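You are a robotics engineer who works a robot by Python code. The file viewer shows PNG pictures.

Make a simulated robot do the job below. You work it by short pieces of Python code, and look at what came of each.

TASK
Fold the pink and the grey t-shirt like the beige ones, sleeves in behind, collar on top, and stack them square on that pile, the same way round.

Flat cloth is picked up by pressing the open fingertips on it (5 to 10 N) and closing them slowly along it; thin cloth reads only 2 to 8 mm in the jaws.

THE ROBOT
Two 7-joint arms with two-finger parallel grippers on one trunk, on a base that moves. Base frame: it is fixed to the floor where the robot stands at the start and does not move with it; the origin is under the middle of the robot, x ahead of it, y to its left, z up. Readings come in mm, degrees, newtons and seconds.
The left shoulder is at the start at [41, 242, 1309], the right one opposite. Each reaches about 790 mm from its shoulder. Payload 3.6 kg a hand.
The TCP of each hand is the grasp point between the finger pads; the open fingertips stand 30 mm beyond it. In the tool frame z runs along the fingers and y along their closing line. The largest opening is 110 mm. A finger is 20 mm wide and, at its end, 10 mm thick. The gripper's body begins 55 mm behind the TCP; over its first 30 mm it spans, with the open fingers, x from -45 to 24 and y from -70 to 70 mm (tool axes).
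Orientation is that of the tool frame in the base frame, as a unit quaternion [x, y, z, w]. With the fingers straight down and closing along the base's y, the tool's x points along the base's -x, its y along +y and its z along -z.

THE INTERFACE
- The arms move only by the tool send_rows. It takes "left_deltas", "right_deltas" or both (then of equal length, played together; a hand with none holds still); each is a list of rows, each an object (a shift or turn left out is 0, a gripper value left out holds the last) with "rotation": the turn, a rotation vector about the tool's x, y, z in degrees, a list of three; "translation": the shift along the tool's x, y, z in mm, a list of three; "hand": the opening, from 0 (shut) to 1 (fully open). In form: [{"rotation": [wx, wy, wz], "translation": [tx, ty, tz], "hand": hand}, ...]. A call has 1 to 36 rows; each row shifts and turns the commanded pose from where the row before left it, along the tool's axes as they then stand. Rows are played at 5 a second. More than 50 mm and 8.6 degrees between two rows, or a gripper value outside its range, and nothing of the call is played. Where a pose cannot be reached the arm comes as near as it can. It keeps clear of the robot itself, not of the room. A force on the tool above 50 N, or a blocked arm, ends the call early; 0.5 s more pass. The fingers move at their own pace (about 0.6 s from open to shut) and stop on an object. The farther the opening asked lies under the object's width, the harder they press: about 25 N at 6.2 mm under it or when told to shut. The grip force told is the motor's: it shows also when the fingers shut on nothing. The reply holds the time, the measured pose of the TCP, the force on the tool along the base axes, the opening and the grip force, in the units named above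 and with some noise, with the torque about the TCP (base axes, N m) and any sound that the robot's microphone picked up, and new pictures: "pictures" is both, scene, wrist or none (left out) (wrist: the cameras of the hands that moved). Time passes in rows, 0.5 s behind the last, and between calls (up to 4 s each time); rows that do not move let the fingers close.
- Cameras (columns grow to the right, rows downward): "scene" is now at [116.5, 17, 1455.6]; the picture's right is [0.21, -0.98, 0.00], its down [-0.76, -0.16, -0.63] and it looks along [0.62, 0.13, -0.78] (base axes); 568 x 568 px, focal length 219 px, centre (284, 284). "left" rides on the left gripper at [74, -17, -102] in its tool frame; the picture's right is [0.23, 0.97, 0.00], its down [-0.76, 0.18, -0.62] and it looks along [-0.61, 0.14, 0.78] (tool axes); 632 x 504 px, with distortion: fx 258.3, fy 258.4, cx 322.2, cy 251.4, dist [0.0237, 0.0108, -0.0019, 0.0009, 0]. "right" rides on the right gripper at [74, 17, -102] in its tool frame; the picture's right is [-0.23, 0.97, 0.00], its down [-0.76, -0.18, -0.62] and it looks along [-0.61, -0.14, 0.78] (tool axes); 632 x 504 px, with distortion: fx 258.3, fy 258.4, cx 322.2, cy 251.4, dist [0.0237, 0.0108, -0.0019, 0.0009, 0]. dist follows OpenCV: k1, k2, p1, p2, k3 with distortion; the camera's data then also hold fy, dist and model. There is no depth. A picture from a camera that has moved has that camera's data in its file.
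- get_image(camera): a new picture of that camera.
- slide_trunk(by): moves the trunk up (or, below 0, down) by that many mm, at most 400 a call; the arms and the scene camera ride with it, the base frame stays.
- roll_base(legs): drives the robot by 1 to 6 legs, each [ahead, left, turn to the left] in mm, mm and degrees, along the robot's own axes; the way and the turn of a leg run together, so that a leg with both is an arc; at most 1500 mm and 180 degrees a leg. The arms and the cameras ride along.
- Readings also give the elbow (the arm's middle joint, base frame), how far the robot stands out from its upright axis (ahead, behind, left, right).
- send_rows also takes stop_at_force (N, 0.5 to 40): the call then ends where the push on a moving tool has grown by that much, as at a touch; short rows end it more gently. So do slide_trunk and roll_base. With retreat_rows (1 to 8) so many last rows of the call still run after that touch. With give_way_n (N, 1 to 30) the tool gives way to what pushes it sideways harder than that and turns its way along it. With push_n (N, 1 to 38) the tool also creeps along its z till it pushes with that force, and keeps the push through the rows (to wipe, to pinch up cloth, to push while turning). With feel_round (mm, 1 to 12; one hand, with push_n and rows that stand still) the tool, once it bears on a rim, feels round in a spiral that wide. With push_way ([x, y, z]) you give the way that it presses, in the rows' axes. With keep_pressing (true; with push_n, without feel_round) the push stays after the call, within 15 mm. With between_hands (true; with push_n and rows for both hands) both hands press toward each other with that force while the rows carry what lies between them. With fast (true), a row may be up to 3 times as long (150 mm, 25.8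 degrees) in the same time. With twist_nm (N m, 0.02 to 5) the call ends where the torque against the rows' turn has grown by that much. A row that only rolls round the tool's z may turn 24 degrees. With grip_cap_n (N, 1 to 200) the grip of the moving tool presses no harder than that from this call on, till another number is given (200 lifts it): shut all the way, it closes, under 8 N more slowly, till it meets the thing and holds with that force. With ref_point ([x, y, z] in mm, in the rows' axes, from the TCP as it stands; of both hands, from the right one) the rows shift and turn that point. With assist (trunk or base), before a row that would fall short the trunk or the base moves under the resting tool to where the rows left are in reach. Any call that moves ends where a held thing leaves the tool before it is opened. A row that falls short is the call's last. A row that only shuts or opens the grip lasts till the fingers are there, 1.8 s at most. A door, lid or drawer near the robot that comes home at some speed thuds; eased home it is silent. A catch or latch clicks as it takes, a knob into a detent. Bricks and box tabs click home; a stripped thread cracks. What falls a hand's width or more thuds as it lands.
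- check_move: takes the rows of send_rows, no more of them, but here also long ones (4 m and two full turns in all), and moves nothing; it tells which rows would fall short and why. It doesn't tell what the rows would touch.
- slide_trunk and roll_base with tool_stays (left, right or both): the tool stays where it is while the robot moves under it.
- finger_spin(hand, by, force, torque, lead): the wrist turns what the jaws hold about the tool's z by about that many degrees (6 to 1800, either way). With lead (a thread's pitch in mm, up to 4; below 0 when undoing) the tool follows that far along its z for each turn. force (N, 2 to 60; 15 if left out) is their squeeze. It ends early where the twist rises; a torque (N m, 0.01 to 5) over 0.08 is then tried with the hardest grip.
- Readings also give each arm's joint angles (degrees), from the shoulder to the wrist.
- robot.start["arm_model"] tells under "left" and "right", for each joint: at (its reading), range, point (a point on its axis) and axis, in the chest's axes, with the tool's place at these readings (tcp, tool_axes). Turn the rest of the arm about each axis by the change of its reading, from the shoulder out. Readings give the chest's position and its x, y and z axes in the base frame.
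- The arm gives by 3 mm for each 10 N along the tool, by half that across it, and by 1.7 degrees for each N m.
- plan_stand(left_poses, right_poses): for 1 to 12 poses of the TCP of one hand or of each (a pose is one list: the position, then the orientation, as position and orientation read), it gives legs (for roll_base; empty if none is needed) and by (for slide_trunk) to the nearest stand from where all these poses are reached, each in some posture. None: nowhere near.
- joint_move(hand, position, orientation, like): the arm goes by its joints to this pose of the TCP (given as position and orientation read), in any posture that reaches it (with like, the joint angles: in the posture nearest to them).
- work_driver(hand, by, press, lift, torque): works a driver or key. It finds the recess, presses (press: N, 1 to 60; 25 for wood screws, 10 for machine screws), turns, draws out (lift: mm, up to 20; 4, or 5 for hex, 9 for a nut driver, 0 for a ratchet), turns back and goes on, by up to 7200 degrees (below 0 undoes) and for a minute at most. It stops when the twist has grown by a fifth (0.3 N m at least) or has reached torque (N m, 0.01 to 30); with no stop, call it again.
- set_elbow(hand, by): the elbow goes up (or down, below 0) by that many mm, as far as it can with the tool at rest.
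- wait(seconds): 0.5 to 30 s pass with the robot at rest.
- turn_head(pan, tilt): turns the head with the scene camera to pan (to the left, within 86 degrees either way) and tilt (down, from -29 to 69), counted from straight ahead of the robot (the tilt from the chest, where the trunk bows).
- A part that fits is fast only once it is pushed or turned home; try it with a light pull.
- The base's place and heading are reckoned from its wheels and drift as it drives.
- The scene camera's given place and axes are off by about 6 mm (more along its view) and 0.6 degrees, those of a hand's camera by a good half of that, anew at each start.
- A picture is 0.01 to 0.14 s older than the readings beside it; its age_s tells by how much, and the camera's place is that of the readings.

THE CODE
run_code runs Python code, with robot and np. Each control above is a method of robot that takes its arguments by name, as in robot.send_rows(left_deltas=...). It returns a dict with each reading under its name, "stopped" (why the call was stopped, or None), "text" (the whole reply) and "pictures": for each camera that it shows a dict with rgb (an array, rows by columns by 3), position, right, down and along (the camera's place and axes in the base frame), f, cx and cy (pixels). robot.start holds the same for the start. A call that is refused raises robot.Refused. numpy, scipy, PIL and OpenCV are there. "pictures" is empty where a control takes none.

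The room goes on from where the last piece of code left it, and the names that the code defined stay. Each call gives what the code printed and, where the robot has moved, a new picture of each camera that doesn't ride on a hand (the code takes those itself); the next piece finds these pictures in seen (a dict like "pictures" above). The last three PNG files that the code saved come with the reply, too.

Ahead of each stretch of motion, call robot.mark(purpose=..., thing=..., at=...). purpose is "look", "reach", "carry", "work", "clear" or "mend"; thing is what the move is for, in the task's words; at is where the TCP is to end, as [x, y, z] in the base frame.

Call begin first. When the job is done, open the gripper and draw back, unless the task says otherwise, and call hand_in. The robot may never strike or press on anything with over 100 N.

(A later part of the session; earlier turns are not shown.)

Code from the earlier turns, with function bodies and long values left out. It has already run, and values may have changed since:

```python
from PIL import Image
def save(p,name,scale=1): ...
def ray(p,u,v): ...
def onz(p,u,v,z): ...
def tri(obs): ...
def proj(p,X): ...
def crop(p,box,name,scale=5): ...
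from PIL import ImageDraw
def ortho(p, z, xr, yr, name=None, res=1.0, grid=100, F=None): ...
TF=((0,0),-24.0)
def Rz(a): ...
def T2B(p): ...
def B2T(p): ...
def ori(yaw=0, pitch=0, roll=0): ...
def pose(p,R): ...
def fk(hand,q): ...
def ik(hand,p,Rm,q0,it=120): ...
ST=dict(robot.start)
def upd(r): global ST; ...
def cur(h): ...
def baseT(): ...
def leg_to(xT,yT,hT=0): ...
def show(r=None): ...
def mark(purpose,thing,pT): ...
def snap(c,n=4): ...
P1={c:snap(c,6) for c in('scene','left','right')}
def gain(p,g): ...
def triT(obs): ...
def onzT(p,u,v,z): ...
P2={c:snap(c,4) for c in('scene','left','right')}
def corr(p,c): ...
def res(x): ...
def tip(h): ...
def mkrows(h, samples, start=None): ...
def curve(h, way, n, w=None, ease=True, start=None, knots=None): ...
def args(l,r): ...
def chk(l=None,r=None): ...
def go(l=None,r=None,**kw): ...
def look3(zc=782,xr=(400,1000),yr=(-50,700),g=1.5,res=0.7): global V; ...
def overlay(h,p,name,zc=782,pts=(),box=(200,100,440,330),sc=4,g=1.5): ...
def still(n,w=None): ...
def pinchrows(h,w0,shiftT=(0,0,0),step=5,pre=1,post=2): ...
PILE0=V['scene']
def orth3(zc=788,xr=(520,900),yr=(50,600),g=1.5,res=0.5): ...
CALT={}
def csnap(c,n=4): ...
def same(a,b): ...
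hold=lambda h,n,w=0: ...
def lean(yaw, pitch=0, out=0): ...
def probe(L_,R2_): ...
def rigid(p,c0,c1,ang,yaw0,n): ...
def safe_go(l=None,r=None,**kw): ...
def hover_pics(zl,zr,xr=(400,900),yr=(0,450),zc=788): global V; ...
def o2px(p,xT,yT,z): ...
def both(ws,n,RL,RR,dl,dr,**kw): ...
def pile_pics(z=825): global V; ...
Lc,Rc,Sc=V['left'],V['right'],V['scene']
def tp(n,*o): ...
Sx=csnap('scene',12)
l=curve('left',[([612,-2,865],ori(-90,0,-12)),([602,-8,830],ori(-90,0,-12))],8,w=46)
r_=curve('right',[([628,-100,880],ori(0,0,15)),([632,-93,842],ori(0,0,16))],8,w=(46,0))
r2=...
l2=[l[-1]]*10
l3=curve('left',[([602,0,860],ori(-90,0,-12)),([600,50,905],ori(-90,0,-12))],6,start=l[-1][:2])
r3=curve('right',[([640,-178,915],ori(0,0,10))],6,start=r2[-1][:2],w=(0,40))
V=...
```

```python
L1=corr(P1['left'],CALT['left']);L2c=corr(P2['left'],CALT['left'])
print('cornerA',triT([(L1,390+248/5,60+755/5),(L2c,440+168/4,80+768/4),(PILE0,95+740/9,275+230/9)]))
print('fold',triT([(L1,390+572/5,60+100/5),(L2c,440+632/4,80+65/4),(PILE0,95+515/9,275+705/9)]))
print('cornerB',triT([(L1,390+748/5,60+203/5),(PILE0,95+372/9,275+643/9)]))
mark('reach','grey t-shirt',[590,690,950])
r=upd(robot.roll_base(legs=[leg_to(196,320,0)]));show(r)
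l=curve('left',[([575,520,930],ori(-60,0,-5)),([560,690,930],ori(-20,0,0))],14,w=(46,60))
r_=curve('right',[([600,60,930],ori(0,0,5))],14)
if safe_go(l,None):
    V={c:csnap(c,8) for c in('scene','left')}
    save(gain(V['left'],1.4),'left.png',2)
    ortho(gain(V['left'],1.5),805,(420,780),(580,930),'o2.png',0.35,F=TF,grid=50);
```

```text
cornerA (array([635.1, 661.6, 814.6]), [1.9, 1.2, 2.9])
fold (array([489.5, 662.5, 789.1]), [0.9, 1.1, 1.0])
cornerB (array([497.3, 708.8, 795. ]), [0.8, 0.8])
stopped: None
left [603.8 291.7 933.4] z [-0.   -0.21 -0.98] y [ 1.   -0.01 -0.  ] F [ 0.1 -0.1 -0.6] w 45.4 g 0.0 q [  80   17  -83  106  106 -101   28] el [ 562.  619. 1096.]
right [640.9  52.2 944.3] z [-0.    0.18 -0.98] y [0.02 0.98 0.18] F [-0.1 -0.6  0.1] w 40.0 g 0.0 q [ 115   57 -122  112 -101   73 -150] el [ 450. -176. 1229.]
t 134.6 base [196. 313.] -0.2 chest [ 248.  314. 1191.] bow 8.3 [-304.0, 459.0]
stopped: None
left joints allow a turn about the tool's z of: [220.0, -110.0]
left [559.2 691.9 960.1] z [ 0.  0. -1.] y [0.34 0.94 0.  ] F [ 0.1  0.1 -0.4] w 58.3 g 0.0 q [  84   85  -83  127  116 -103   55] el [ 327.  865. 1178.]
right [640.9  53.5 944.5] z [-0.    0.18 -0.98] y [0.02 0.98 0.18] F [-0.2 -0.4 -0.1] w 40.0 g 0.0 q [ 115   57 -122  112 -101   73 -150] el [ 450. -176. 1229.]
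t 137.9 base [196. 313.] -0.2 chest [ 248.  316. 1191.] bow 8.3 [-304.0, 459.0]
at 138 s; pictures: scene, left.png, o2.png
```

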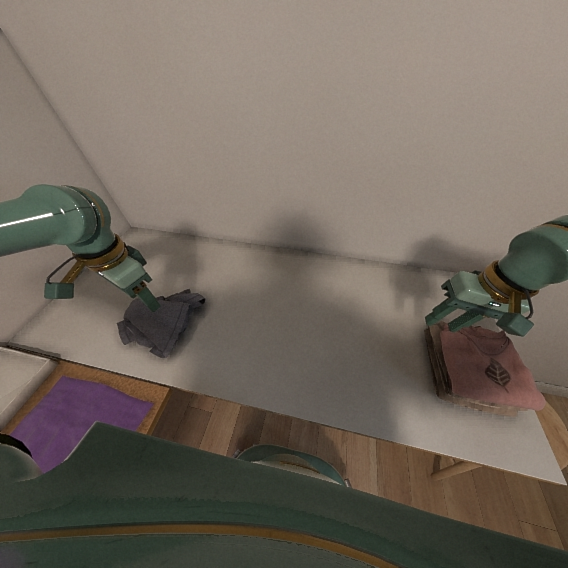

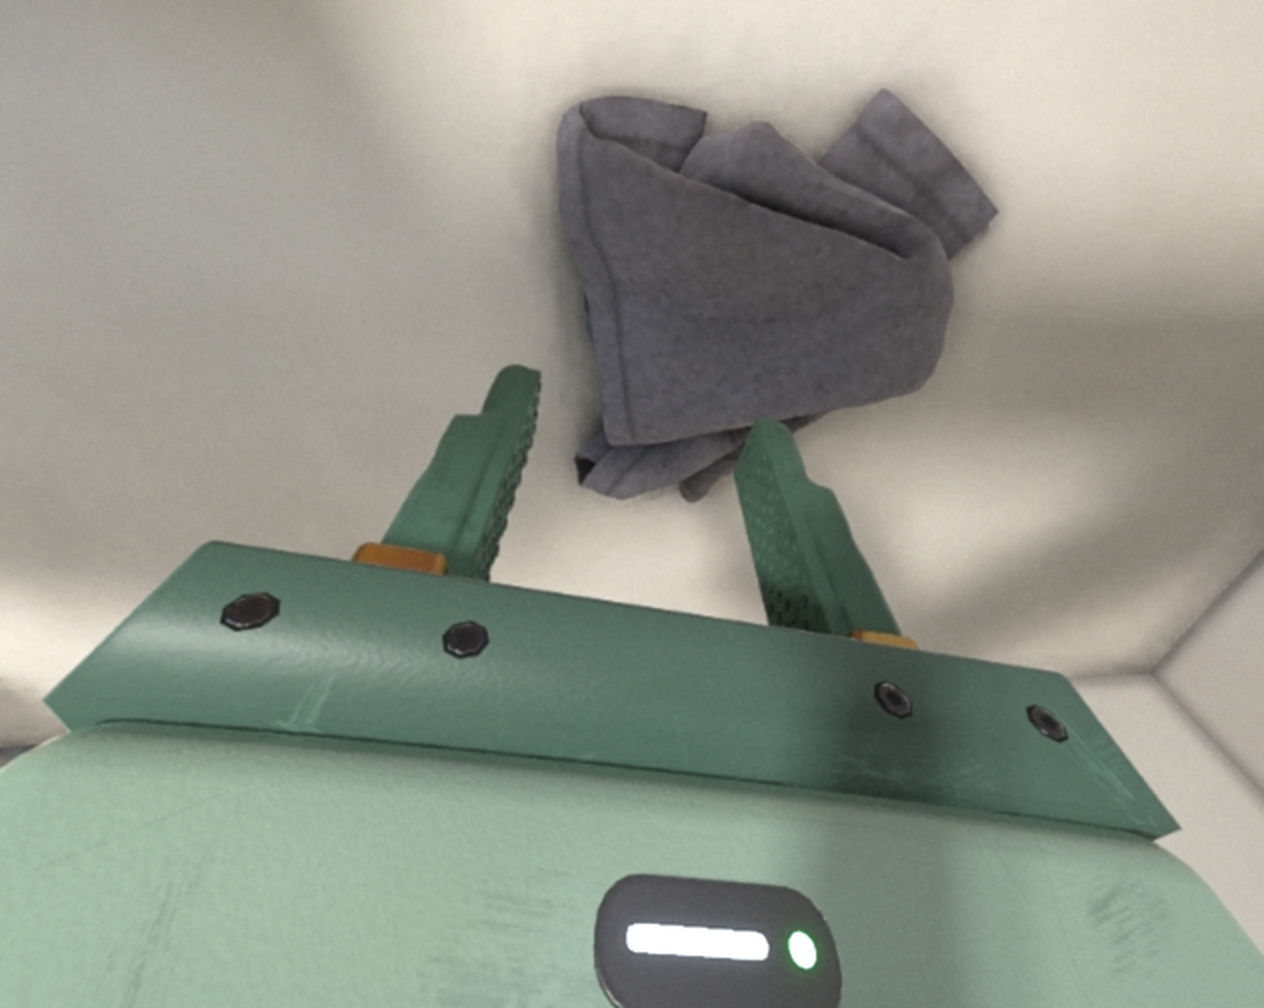

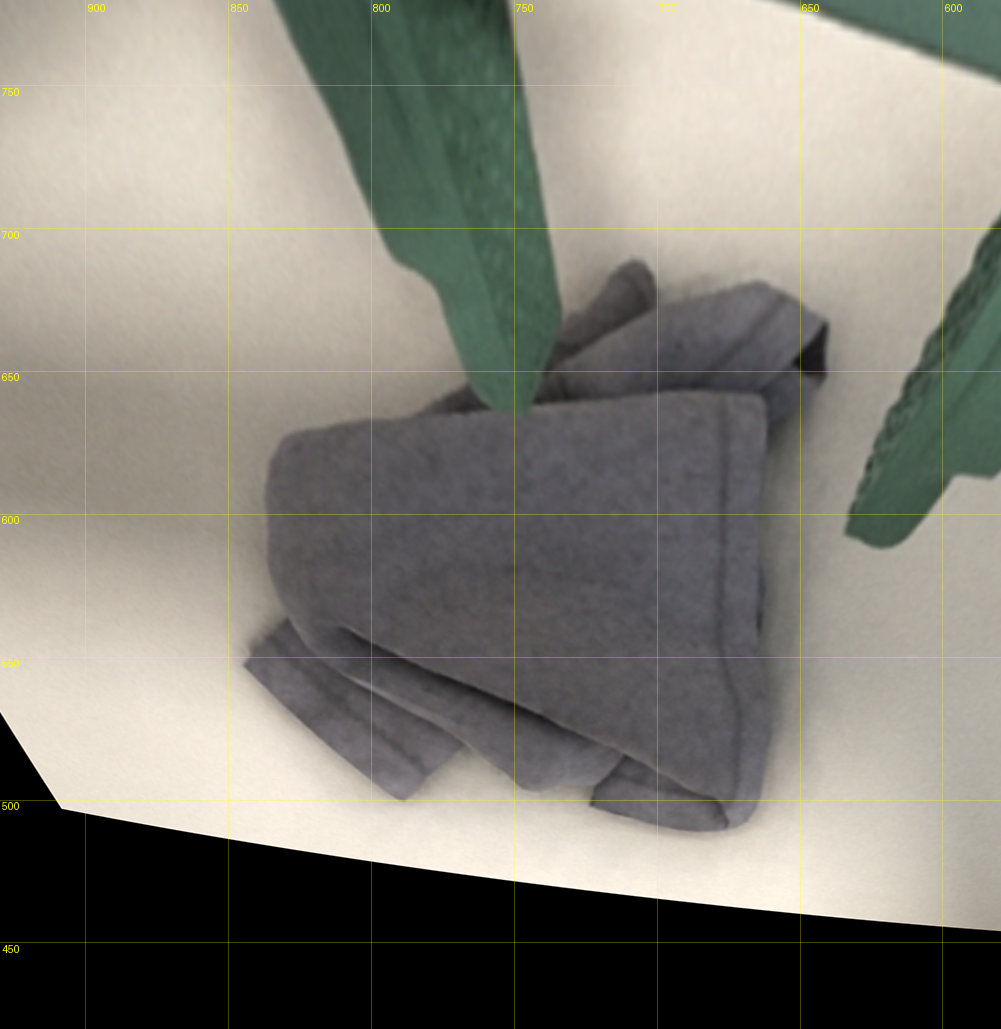

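```python
Lc,Sc=V['left'],V['scene']
Sx=csnap('scene',16)
crop(gain(Sx,2.2),(105,275,220,370),'c1.png',9)
crop(gain(Lc,1.9),(265,30,510,265),'c2.png',4)
# epipolar-free check: project the left-camera ray at several heights into the scene picture
def rayplot(pa,uv,pb,box,sc,name,zs=range(780,850,10),g=2.2):
    I=Image.fromarray(gain(pb,g)['rgb']).crop(box);I=I.resize((I.width*sc,I.height*sc),Image.BICUBIC);D=ImageDraw.Draw(I)
    for (u,v),col in zip(uv,[(255,0,0),(0,200,0),(0,0,255),(255,0,255),(0,200,200)]):
        for z in zs:
            a,b=proj(pb,onz(pa,u,v,z))[0][0];a=(a+.5-box[0])*sc;b=(b+.5-box[1])*sc
            D.ellipse([a-2,b-2,a+2,b+2],fill=col);D.text((a+3,b),str(z),fill=col)
    I.save(name)
rayplot(Lc,[(609/2,443/2),(576/2,458/2),(620/2,497/2)],Sx,(150,275,220,345),14,'c3.png')
```

```text
at 138 s; pictures: c1.png, c2.png, c3.png
```

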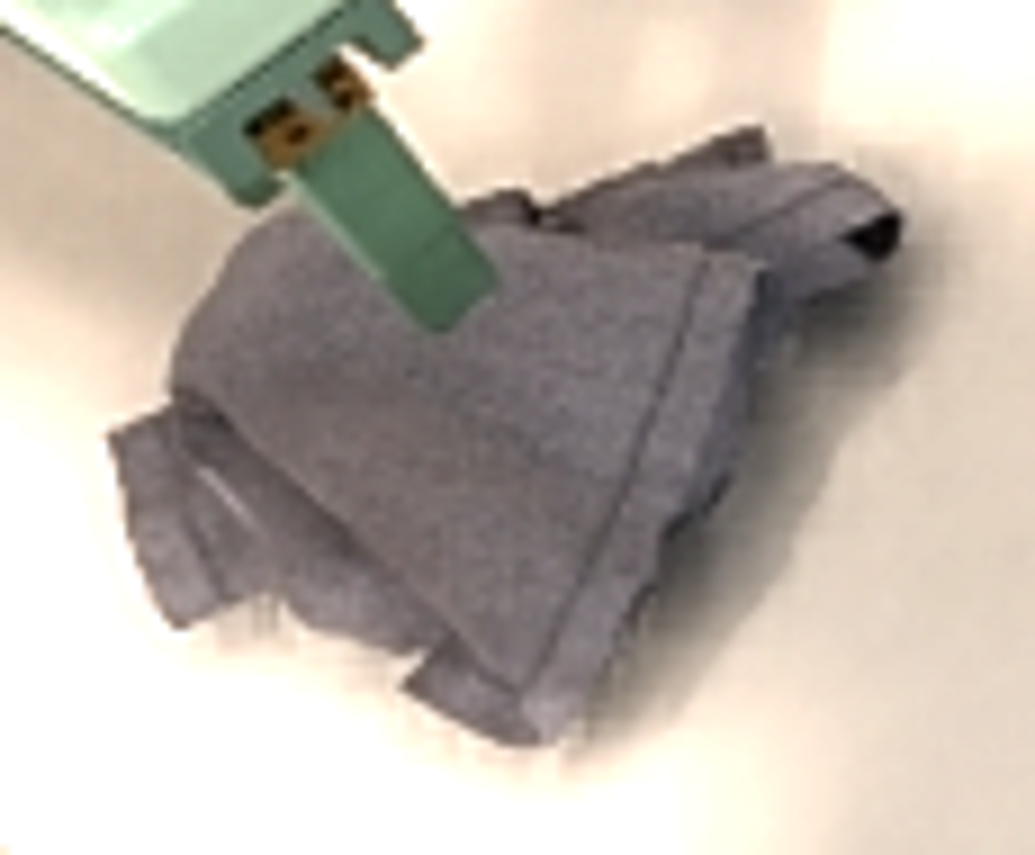

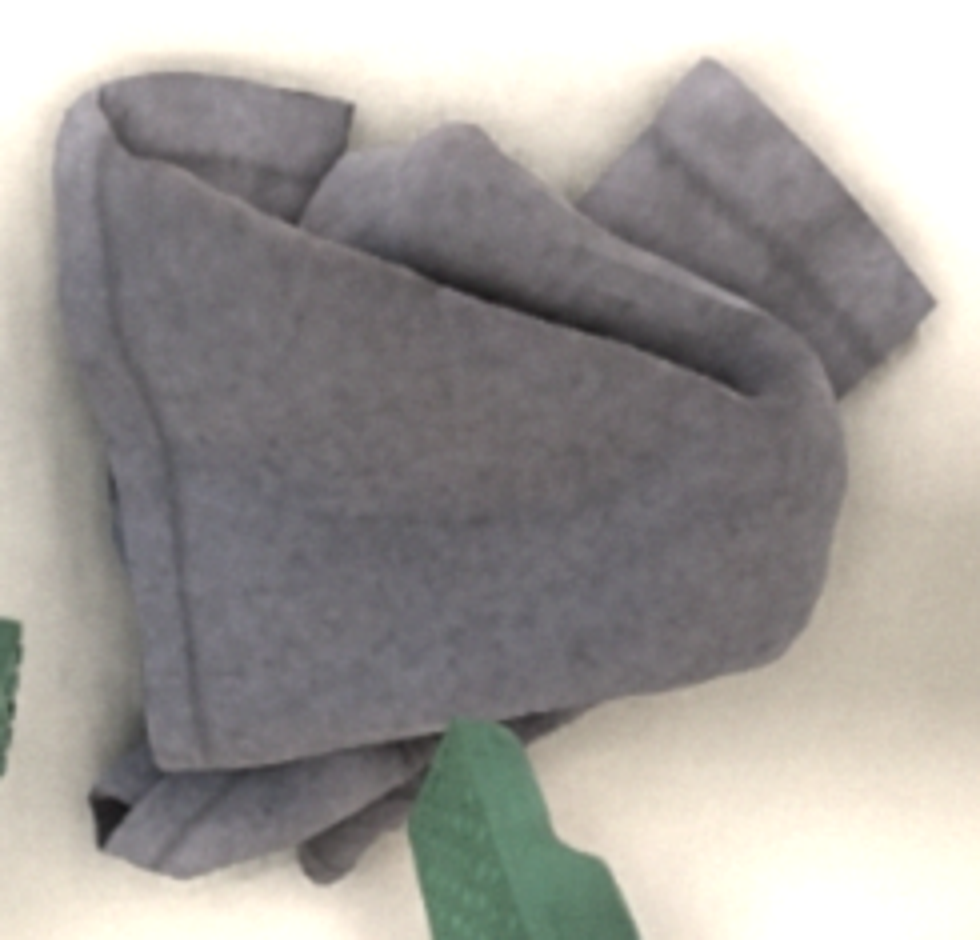

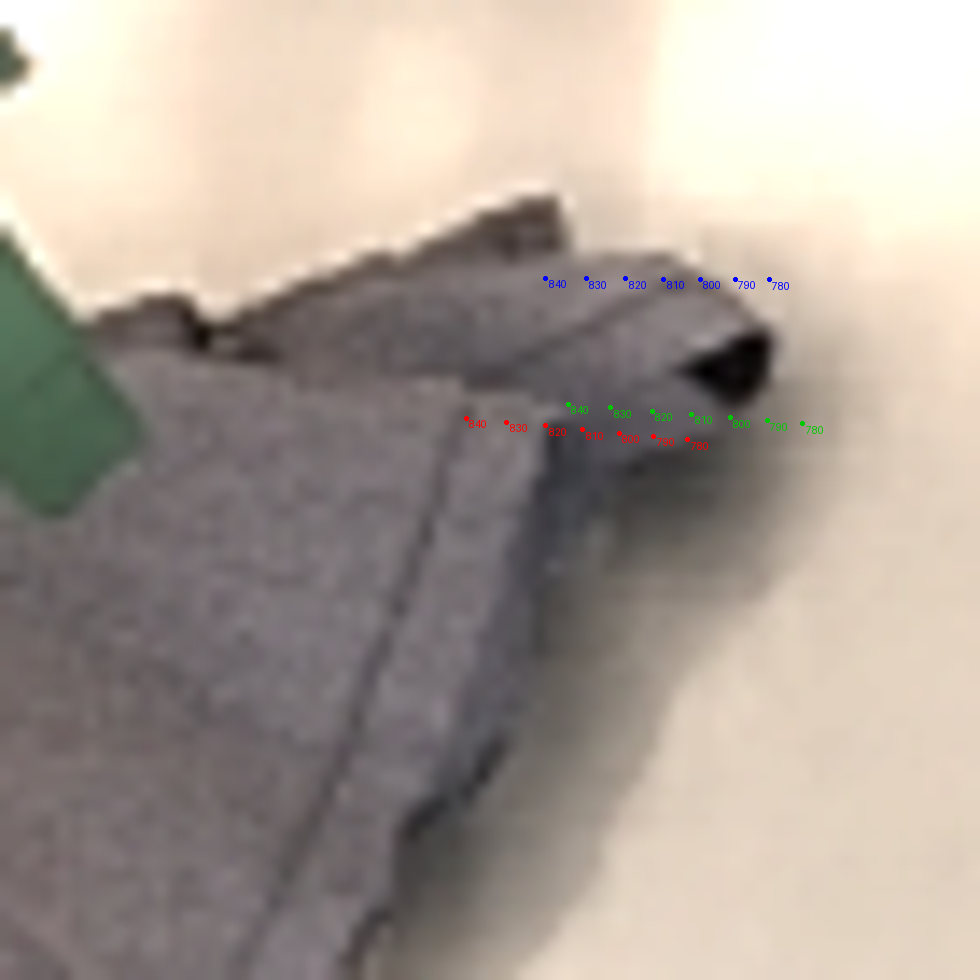

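```python
mark('reach','grey t-shirt',[497,706,845])
l=curve('left',[([505,704,860],ori(-8,0,0)),([496,705,822],ori(-8,0,0))],8,w=(58,30))
if safe_go(l,None):
    Vp=V
    V={c:csnap(c,8) for c in('scene','left')}
    overlay('left',V['left'],'left.png',781,box=(160,60,480,330),sc=3,g=1.8)
    save(gain(V['left'],1.7),'c1.png',2)
```

```text
stopped: None
left joints allow a turn about the tool's z of: [230.0, -110.0]
left [496.  704.6 852.9] z [-0.01 -0.01 -1.  ] y [ 0.14  0.99 -0.01] F [0.  0.2 0.1] w 30.6 g 0.0 q [ 70  90 -94 130  90 -77  59] el [ 296.  870. 1173.]
right [640.7  53.6 944.6] z [-0.    0.18 -0.98] y [0.02 0.98 0.18] F [-0.2 -0.4 -0.2] w 40.0 g 0.1 q [ 115   57 -122  112 -101   73 -150] el [ 450. -176. 1229.]
t 140.6 base [196. 313.] -0.2 chest [ 248.  316. 1191.] bow 8.3 [-304.0, 459.0]
at 141 s; pictures: scene, left.png, c1.png
```

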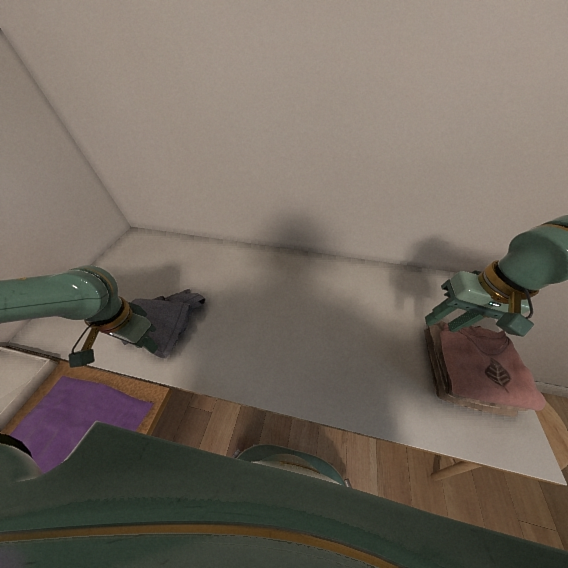

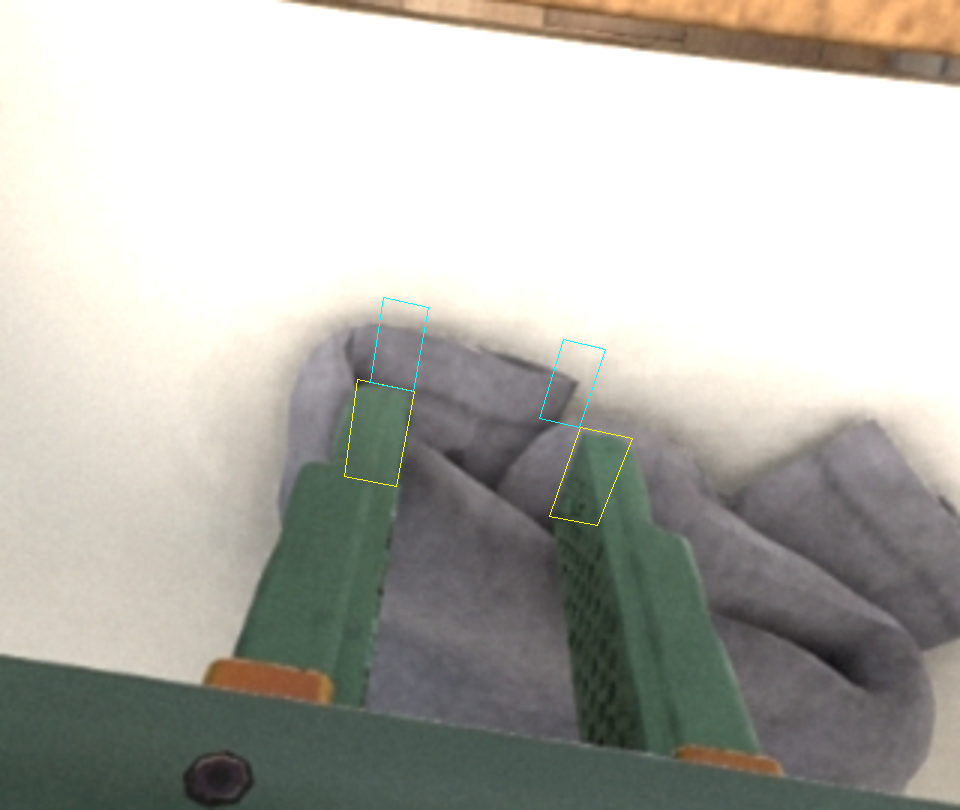

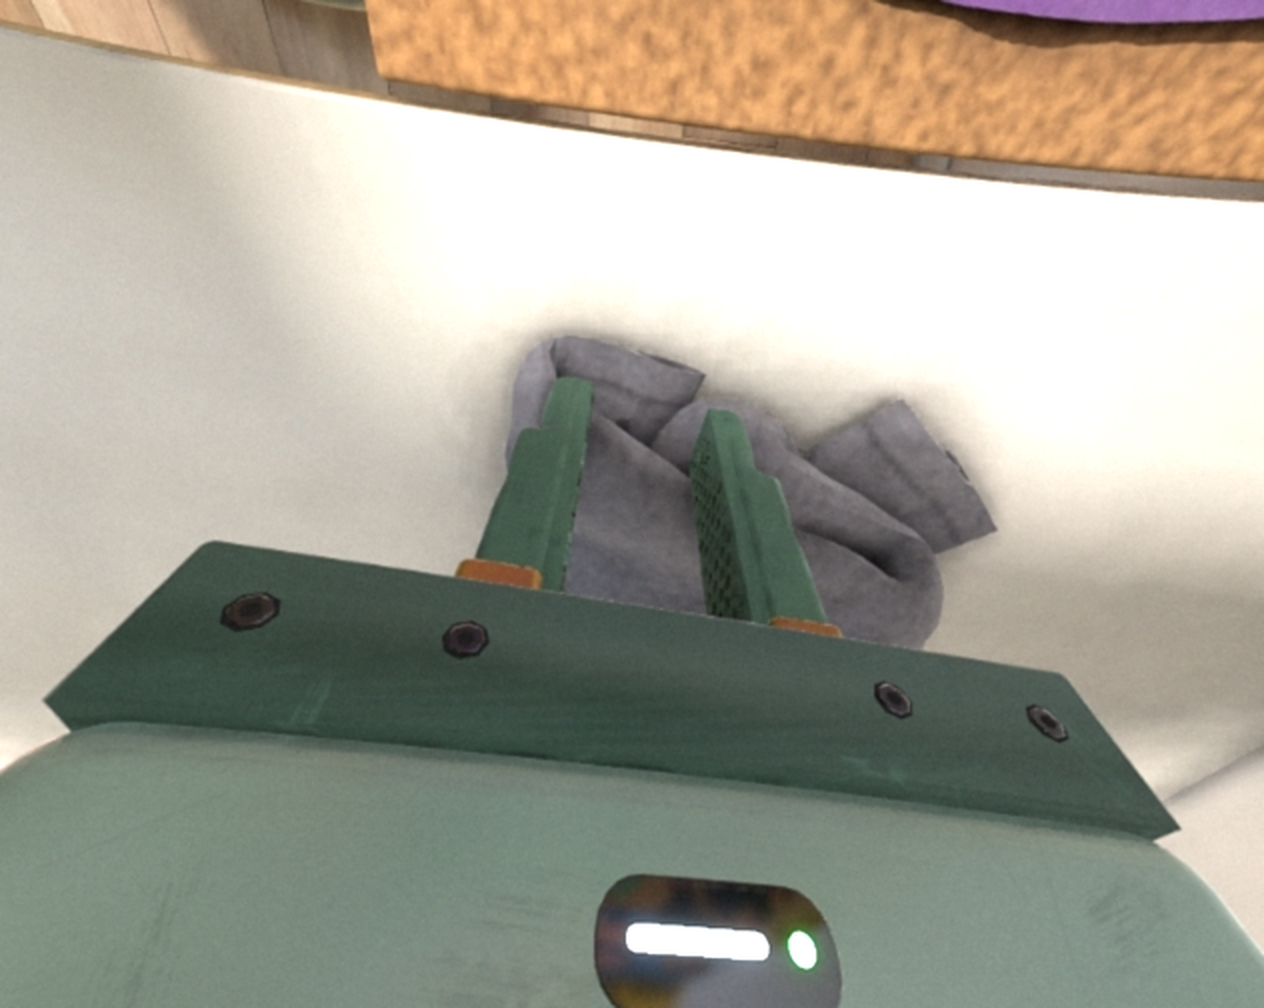

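```python
A_,B_=Vp['left'],V['left']
print('B',triT([(A_,707/2,112/2),(B_,705/2,374/2)]))
print('turn',triT([(A_,581/2,107/2),(B_,553/2,342/2)]))
print('seam in',triT([(A_,681/2,172/2),(B_,652/2,445/2)]))
print('cuff1',triT([(A_,884/2,90/2),(B_,902/2,401/2)]),triT([(A_,998/2,211/2),(B_,997/2,530/2)]))
ortho(gain(B_,1.8),789,(460,560),(650,770),'o2.png',0.125,F=TF,grid=10);
```

```text
B (array([499.8, 726.8, 776.6]), [0.1, 0.1])
turn (array([491.8, 673.6, 779.6]), [0.3, 0.3])
seam in (array([516.9, 711.2, 799.3]), [2.0, 2.0])
cuff1 (array([502.1, 798.6, 780.7]), [0.4, 0.4]) (array([551.1, 854.1, 789.4]), [0.1, 0.1])
at 141 s; pictures: o2.png
```

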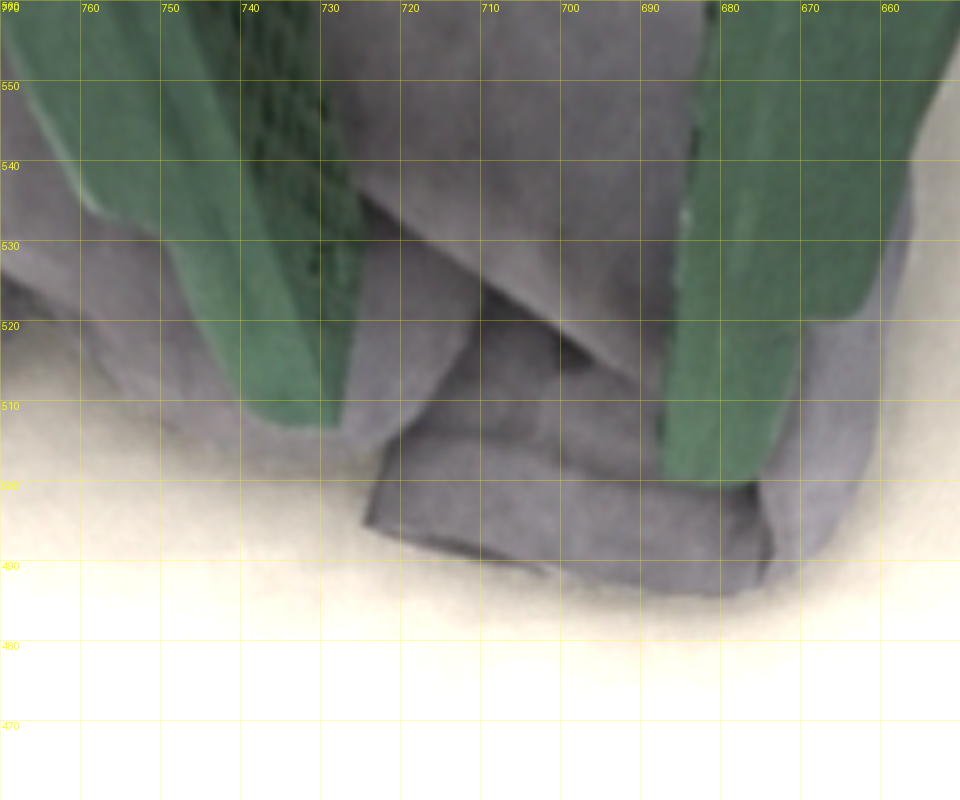

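```python
mark('work','grey t-shirt',[496,702,810])
go(curve('left',[([495,701,800],ori(-10)),([496,702,783],ori(-10))],5,w=30),None)
r=upd(robot.send_rows(left_deltas=pinchrows('left',30,pre=5,post=4),push_n=7));show(r)
V={c:csnap(c,4) for c in('scene','left')};save(gain(V['left'],1.5),'left.png',2)
```

```text
stopped: None
left joints allow a turn about the tool's z of: [230.0, -110.0]
left [496.8 702.2 812.9] z [-0.  0. -1.] y [0.18 0.98 0.  ] F [0.2 0.2 1.3] w 29.5 g 0.1 q [ 65  86 -96 126  82 -71  58] el [ 314.  865. 1157.]
right [640.6  53.5 944.6] z [-0.    0.18 -0.98] y [0.02 0.98 0.18] F [-0.2 -0.4 -0.1] w 40.0 g 0.0 q [ 115   57 -122  112 -101   73 -150] el [ 450. -176. 1229.]
t 142.6 base [196. 313.] -0.2 chest [ 248.  316. 1191.] bow 8.3 [-304.0, 459.0]
stopped: None
left joints allow a turn about the tool's z of: [230.0, -110.0]
left [497.  701.2 811.8] z [ 0.  0. -1.] y [0.17 0.98 0.  ] F [-1.1 -0.7  6.8] w 3.6 g 25.0 q [ 65  86 -96 126  82 -71  58] el [ 314.  865. 1156.]
right [640.2  53.4 944.6] z [-0.    0.18 -0.98] y [0.02 0.98 0.18] F [-0.2 -0.4 -0.2] w 40.0 g 0.1 q [ 115   57 -122  112 -101   73 -150] el [ 450. -176. 1229.]
t 146.4 base [196. 313.] -0.2 chest [ 248.  315. 1191.] bow 8.3 [-304.0, 459.0]
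at 146 s; pictures: scene, left.png
```

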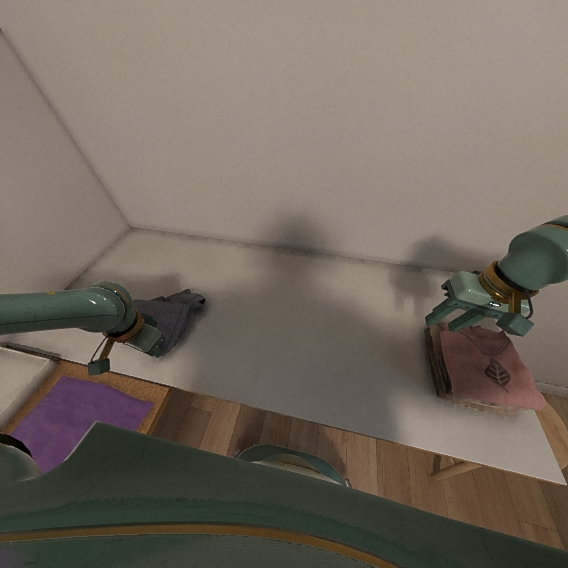

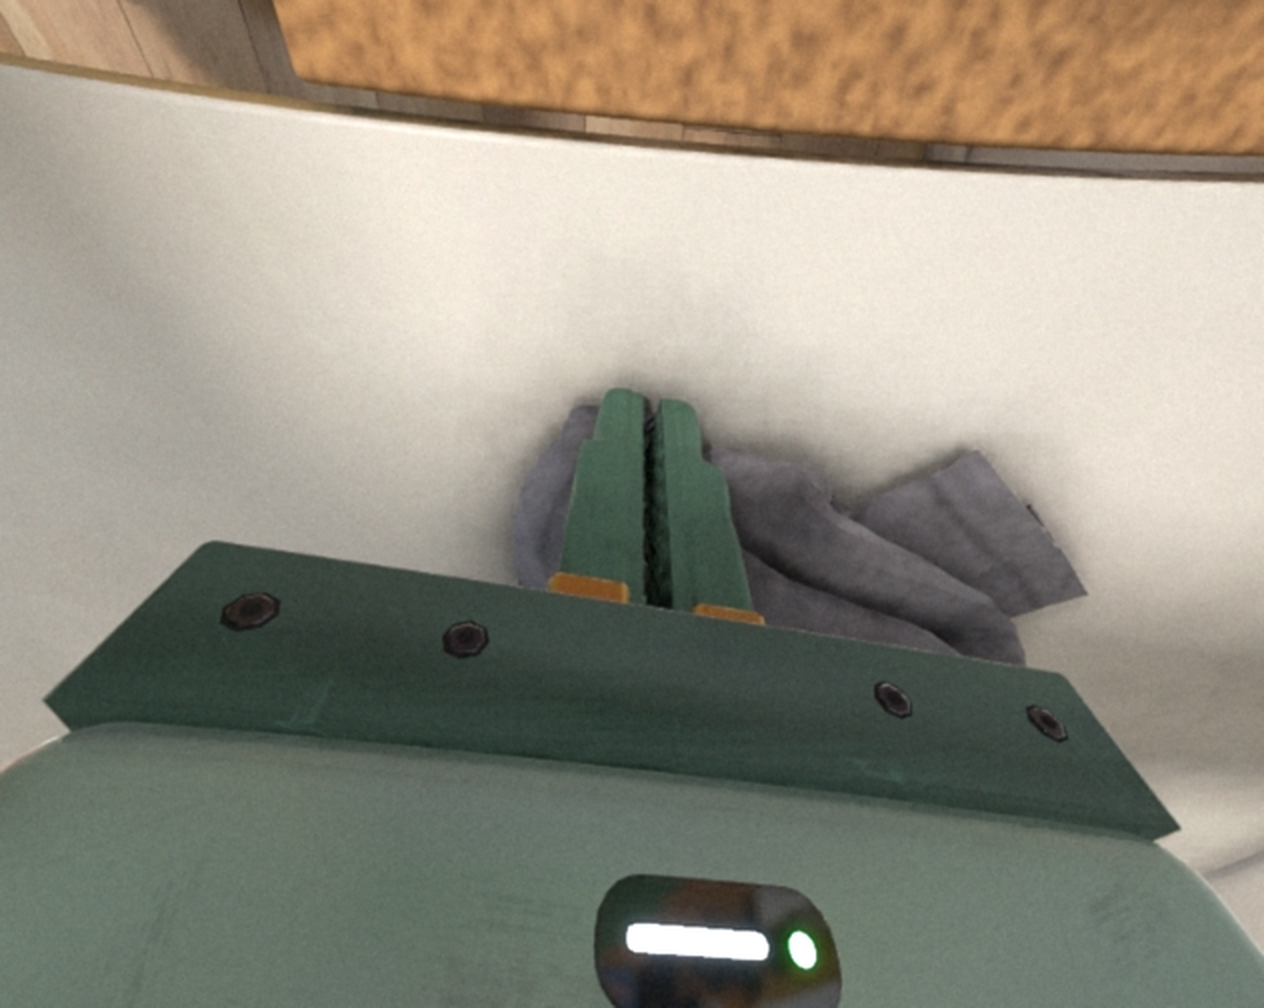

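```python
for pit,ro in ((0,0),(10,-20),(20,-35),(35,-35),(50,-20)):
    l=curve('left',[([520,695,850],ori(-10,0,0)),([580,650,1020],ori(-8,pit*.3,ro*.3)),([630,540,1180],ori(-4,pit*.7,ro*.7)),([650,440,1272],ori(0,pit,ro))],24,w=0)
    print(pit,ro,robot.check_move(**args(l,None))['text'][:200])
```

```text
0 0 left hand would fall short: row 18, 19, 20, 21, 22, 23, 24 (row 18: joint 5 at its end (1 is at the shoulder); short by 10.0 mm and 1.0 degrees; another posture of the arm reaches the last pose; with 
10 -20 every row is in reach
20 -35 every row is in reach
35 -35 every row is in reach
50 -20 every row is in reach
at 146 s; pictures: scene
```

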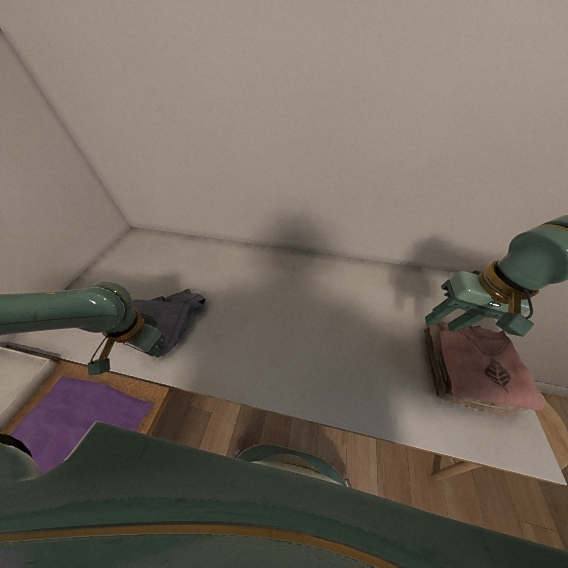

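```python
pit,ro=20,-35
mark('work','grey t-shirt',[642,457,1295])
l=curve('left',[([520,695,850],ori(-10,0,0)),([580,650,1020],ori(-8,pit*.3,ro*.3)),([630,540,1180],ori(-4,pit*.7,ro*.7)),([650,440,1272],ori(0,pit,ro))],26,w=0)
r_=curve('right',[([620,80,960],ori(0,10,25)),([590,130,1000],ori(0,20,50))],26,w=40)
if safe_go(l,r_):
    V={c:csnap(c,2) for c in('scene','left','right')}
    save(gain(V['scene'],1.6),'c1.png',2);save(gain(V['left'],1.4),'left.png',2);save(gain(V['right'],1.4),'right.png',2)
```

```text
stopped: None
left joints allow a turn about the tool's z of: [310.0, -110.0] | right joints allow a turn about the tool's z of: [350.0, 0.0]
left [ 642.6  455.  1290.7] z [ 0.28 -0.57 -0.77] y [ 0.2   0.82 -0.54] F [ 0.2  0.5 -0.4] w 3.2 g 25.5 q [ 115   48  -63  106  144 -102   93] el [ 482.  772. 1268.]
right [ 584.1  107.4 1017.6] z [ 0.22  0.76 -0.61] y [-0.26  0.64  0.72] F [-0.2 -0.4 -0.3] w 40.0 g 0.0 q [ 107   82 -111  131  -72   41 -173] el [ 334. -232. 1189.]
t 152.1 base [196. 313.] -0.2 chest [ 248.  316. 1192.] bow 8.2 [-304.0, 459.0]
at 152 s; pictures: scene, c1.png, left.png, right.png
```

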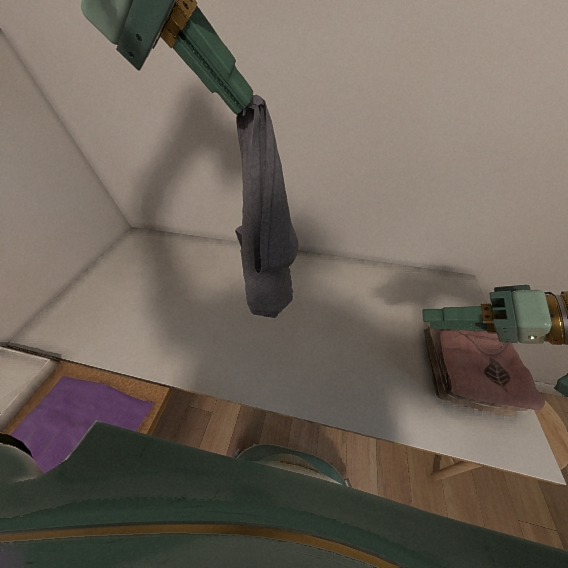

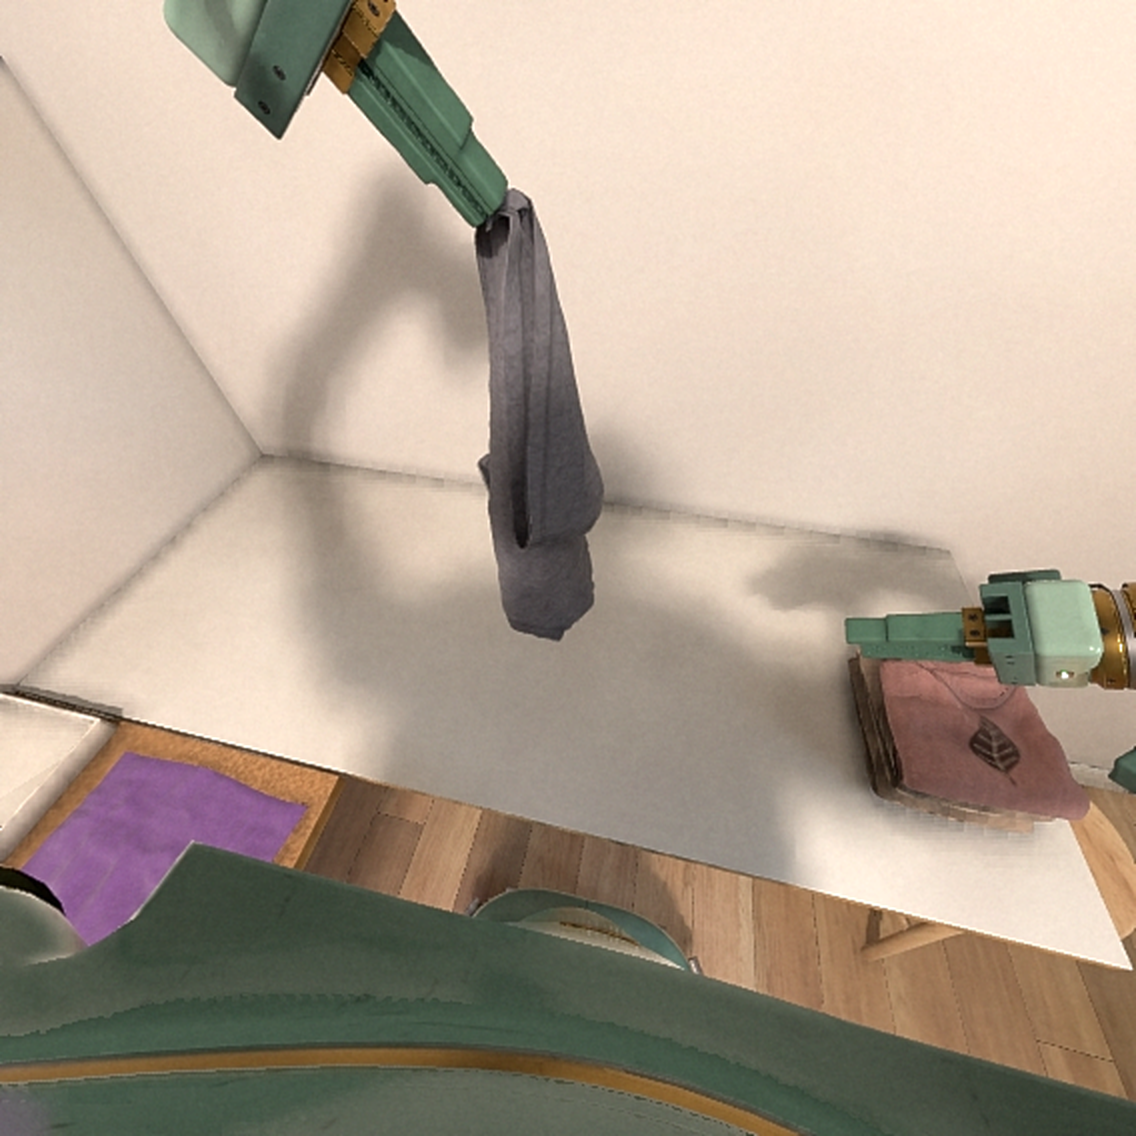

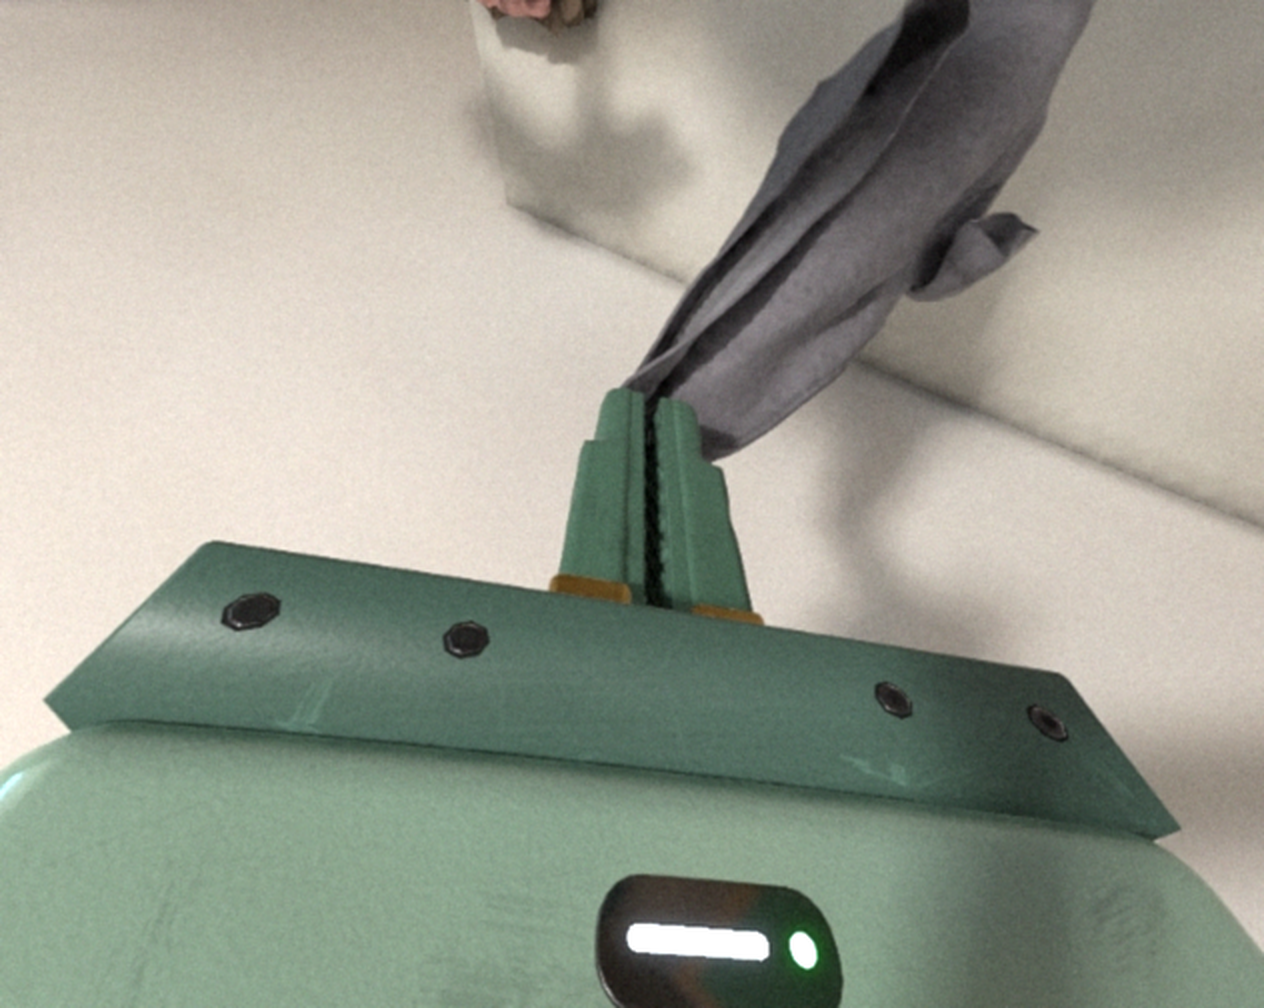

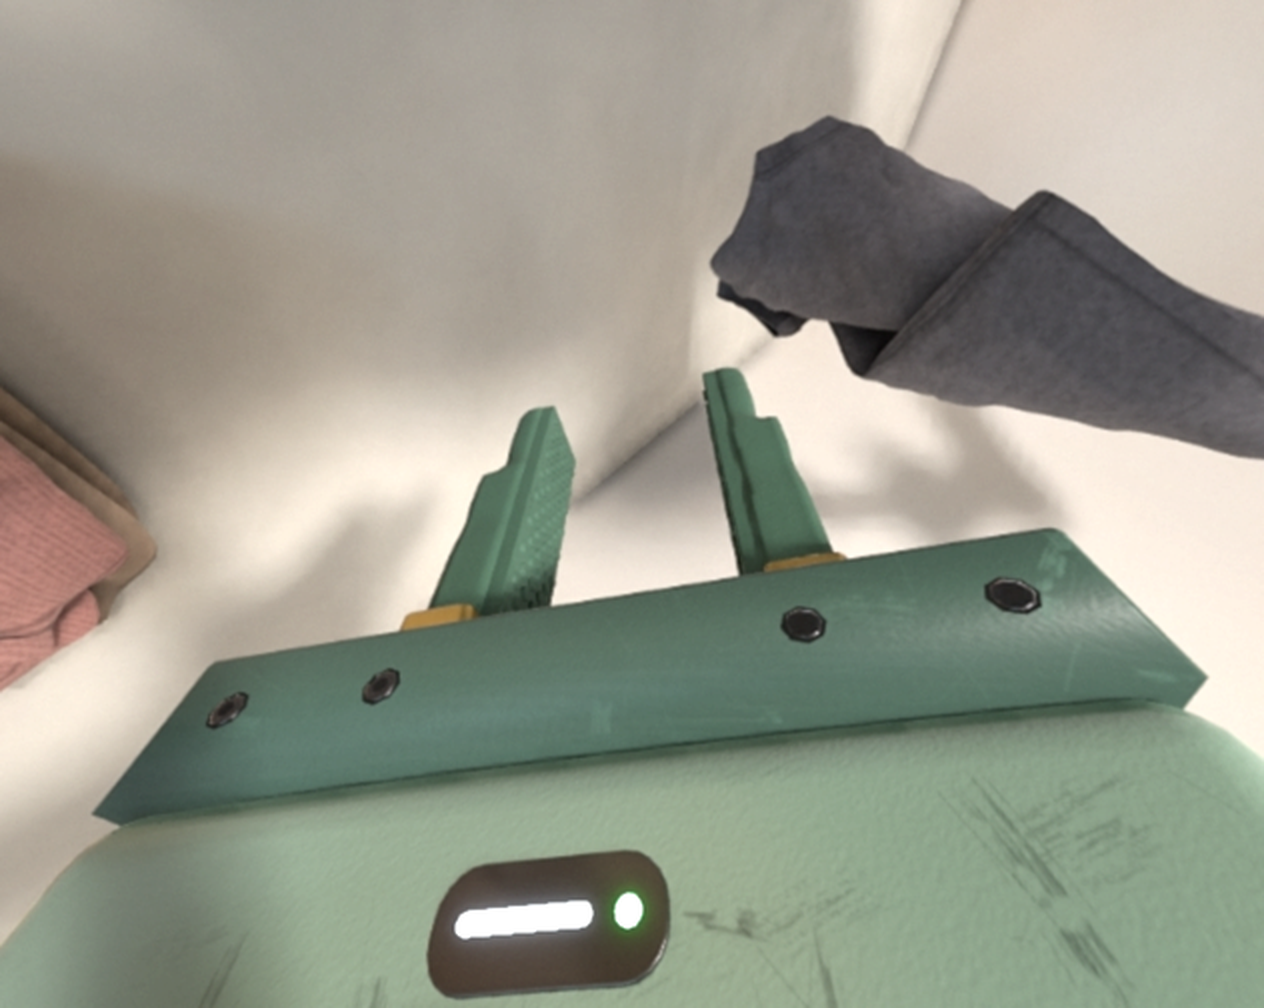

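```python
V={c:csnap(c,4) for c in ('scene','left','right')}
for h in ('left','right'): print(h, tip(h)[0])
```

```text
left [ 650.858638    437.86051702 1267.50944047]
right [590.63217329 130.30297203 999.38543011]
at 156 s; pictures: none, as the robot has not moved
```

```python
save(gain(V['scene'],1.6),'s.png',2);save(gain(V['left'],1.8),'l.png',2);save(gain(V['right'],1.8),'r.png',2)
print(ST['text'] if 'text' in ST else ST)
```

```text
t: 152.1
left_position: [772.1, 154.3, 1290.7]
left_orientation: [0.249, 0.908, -0.322, 0.099]
left_wrist_force: [0.4, 0.4, -0.4]
left_torque: [0.01, 0.03, -0.03]
left_gripper_width: 3.2
left_finger_force: 25.5
left_joint angles: [115.2, 48.5, -62.7, 106.5, 144.3, -101.6, 93.3]
left_elbow: [754.8, 509.1, 1268.0]
right_position: [577.3, -139.5, 1017.6]
right_orientation: [0.112, 0.889, 0.373, 0.239]
right_wrist_force: [-0.4, -0.3, -0.3]
right_torque: [0.09, -0.06, -0.05]
right_gripper_width: 40.0
right_finger_force: 0.0
right_joint angles: [106.6, 82.0, -111.1, 130.8, -72.1, 40.9, -172.7]
right_elbow: [210.9, -348.1, 1188.9]
left joints allow a turn about the tool's z of: [310.0, -110.0]
right joints allow a turn about the tool's z of: [350.0, 0.0]
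trunk travel left (down, up): [-304.0, 459.0]
robot x, y, heading: [306.5, 206.0, -24.2]
stands out: [470.0, 320.0, 530.0, 620.0]
chest position: [354.8, 187.6, 1192.0]
chest axes: [[0.9013, -0.4088, -0.1433], [0.4131, 0.9107, 0.0], [0.1305, -0.0592, 0.9897]]
head pan, tilt: [12.2, 50.8]
at 156 s; pictures: s.png, l.png, r.png
```

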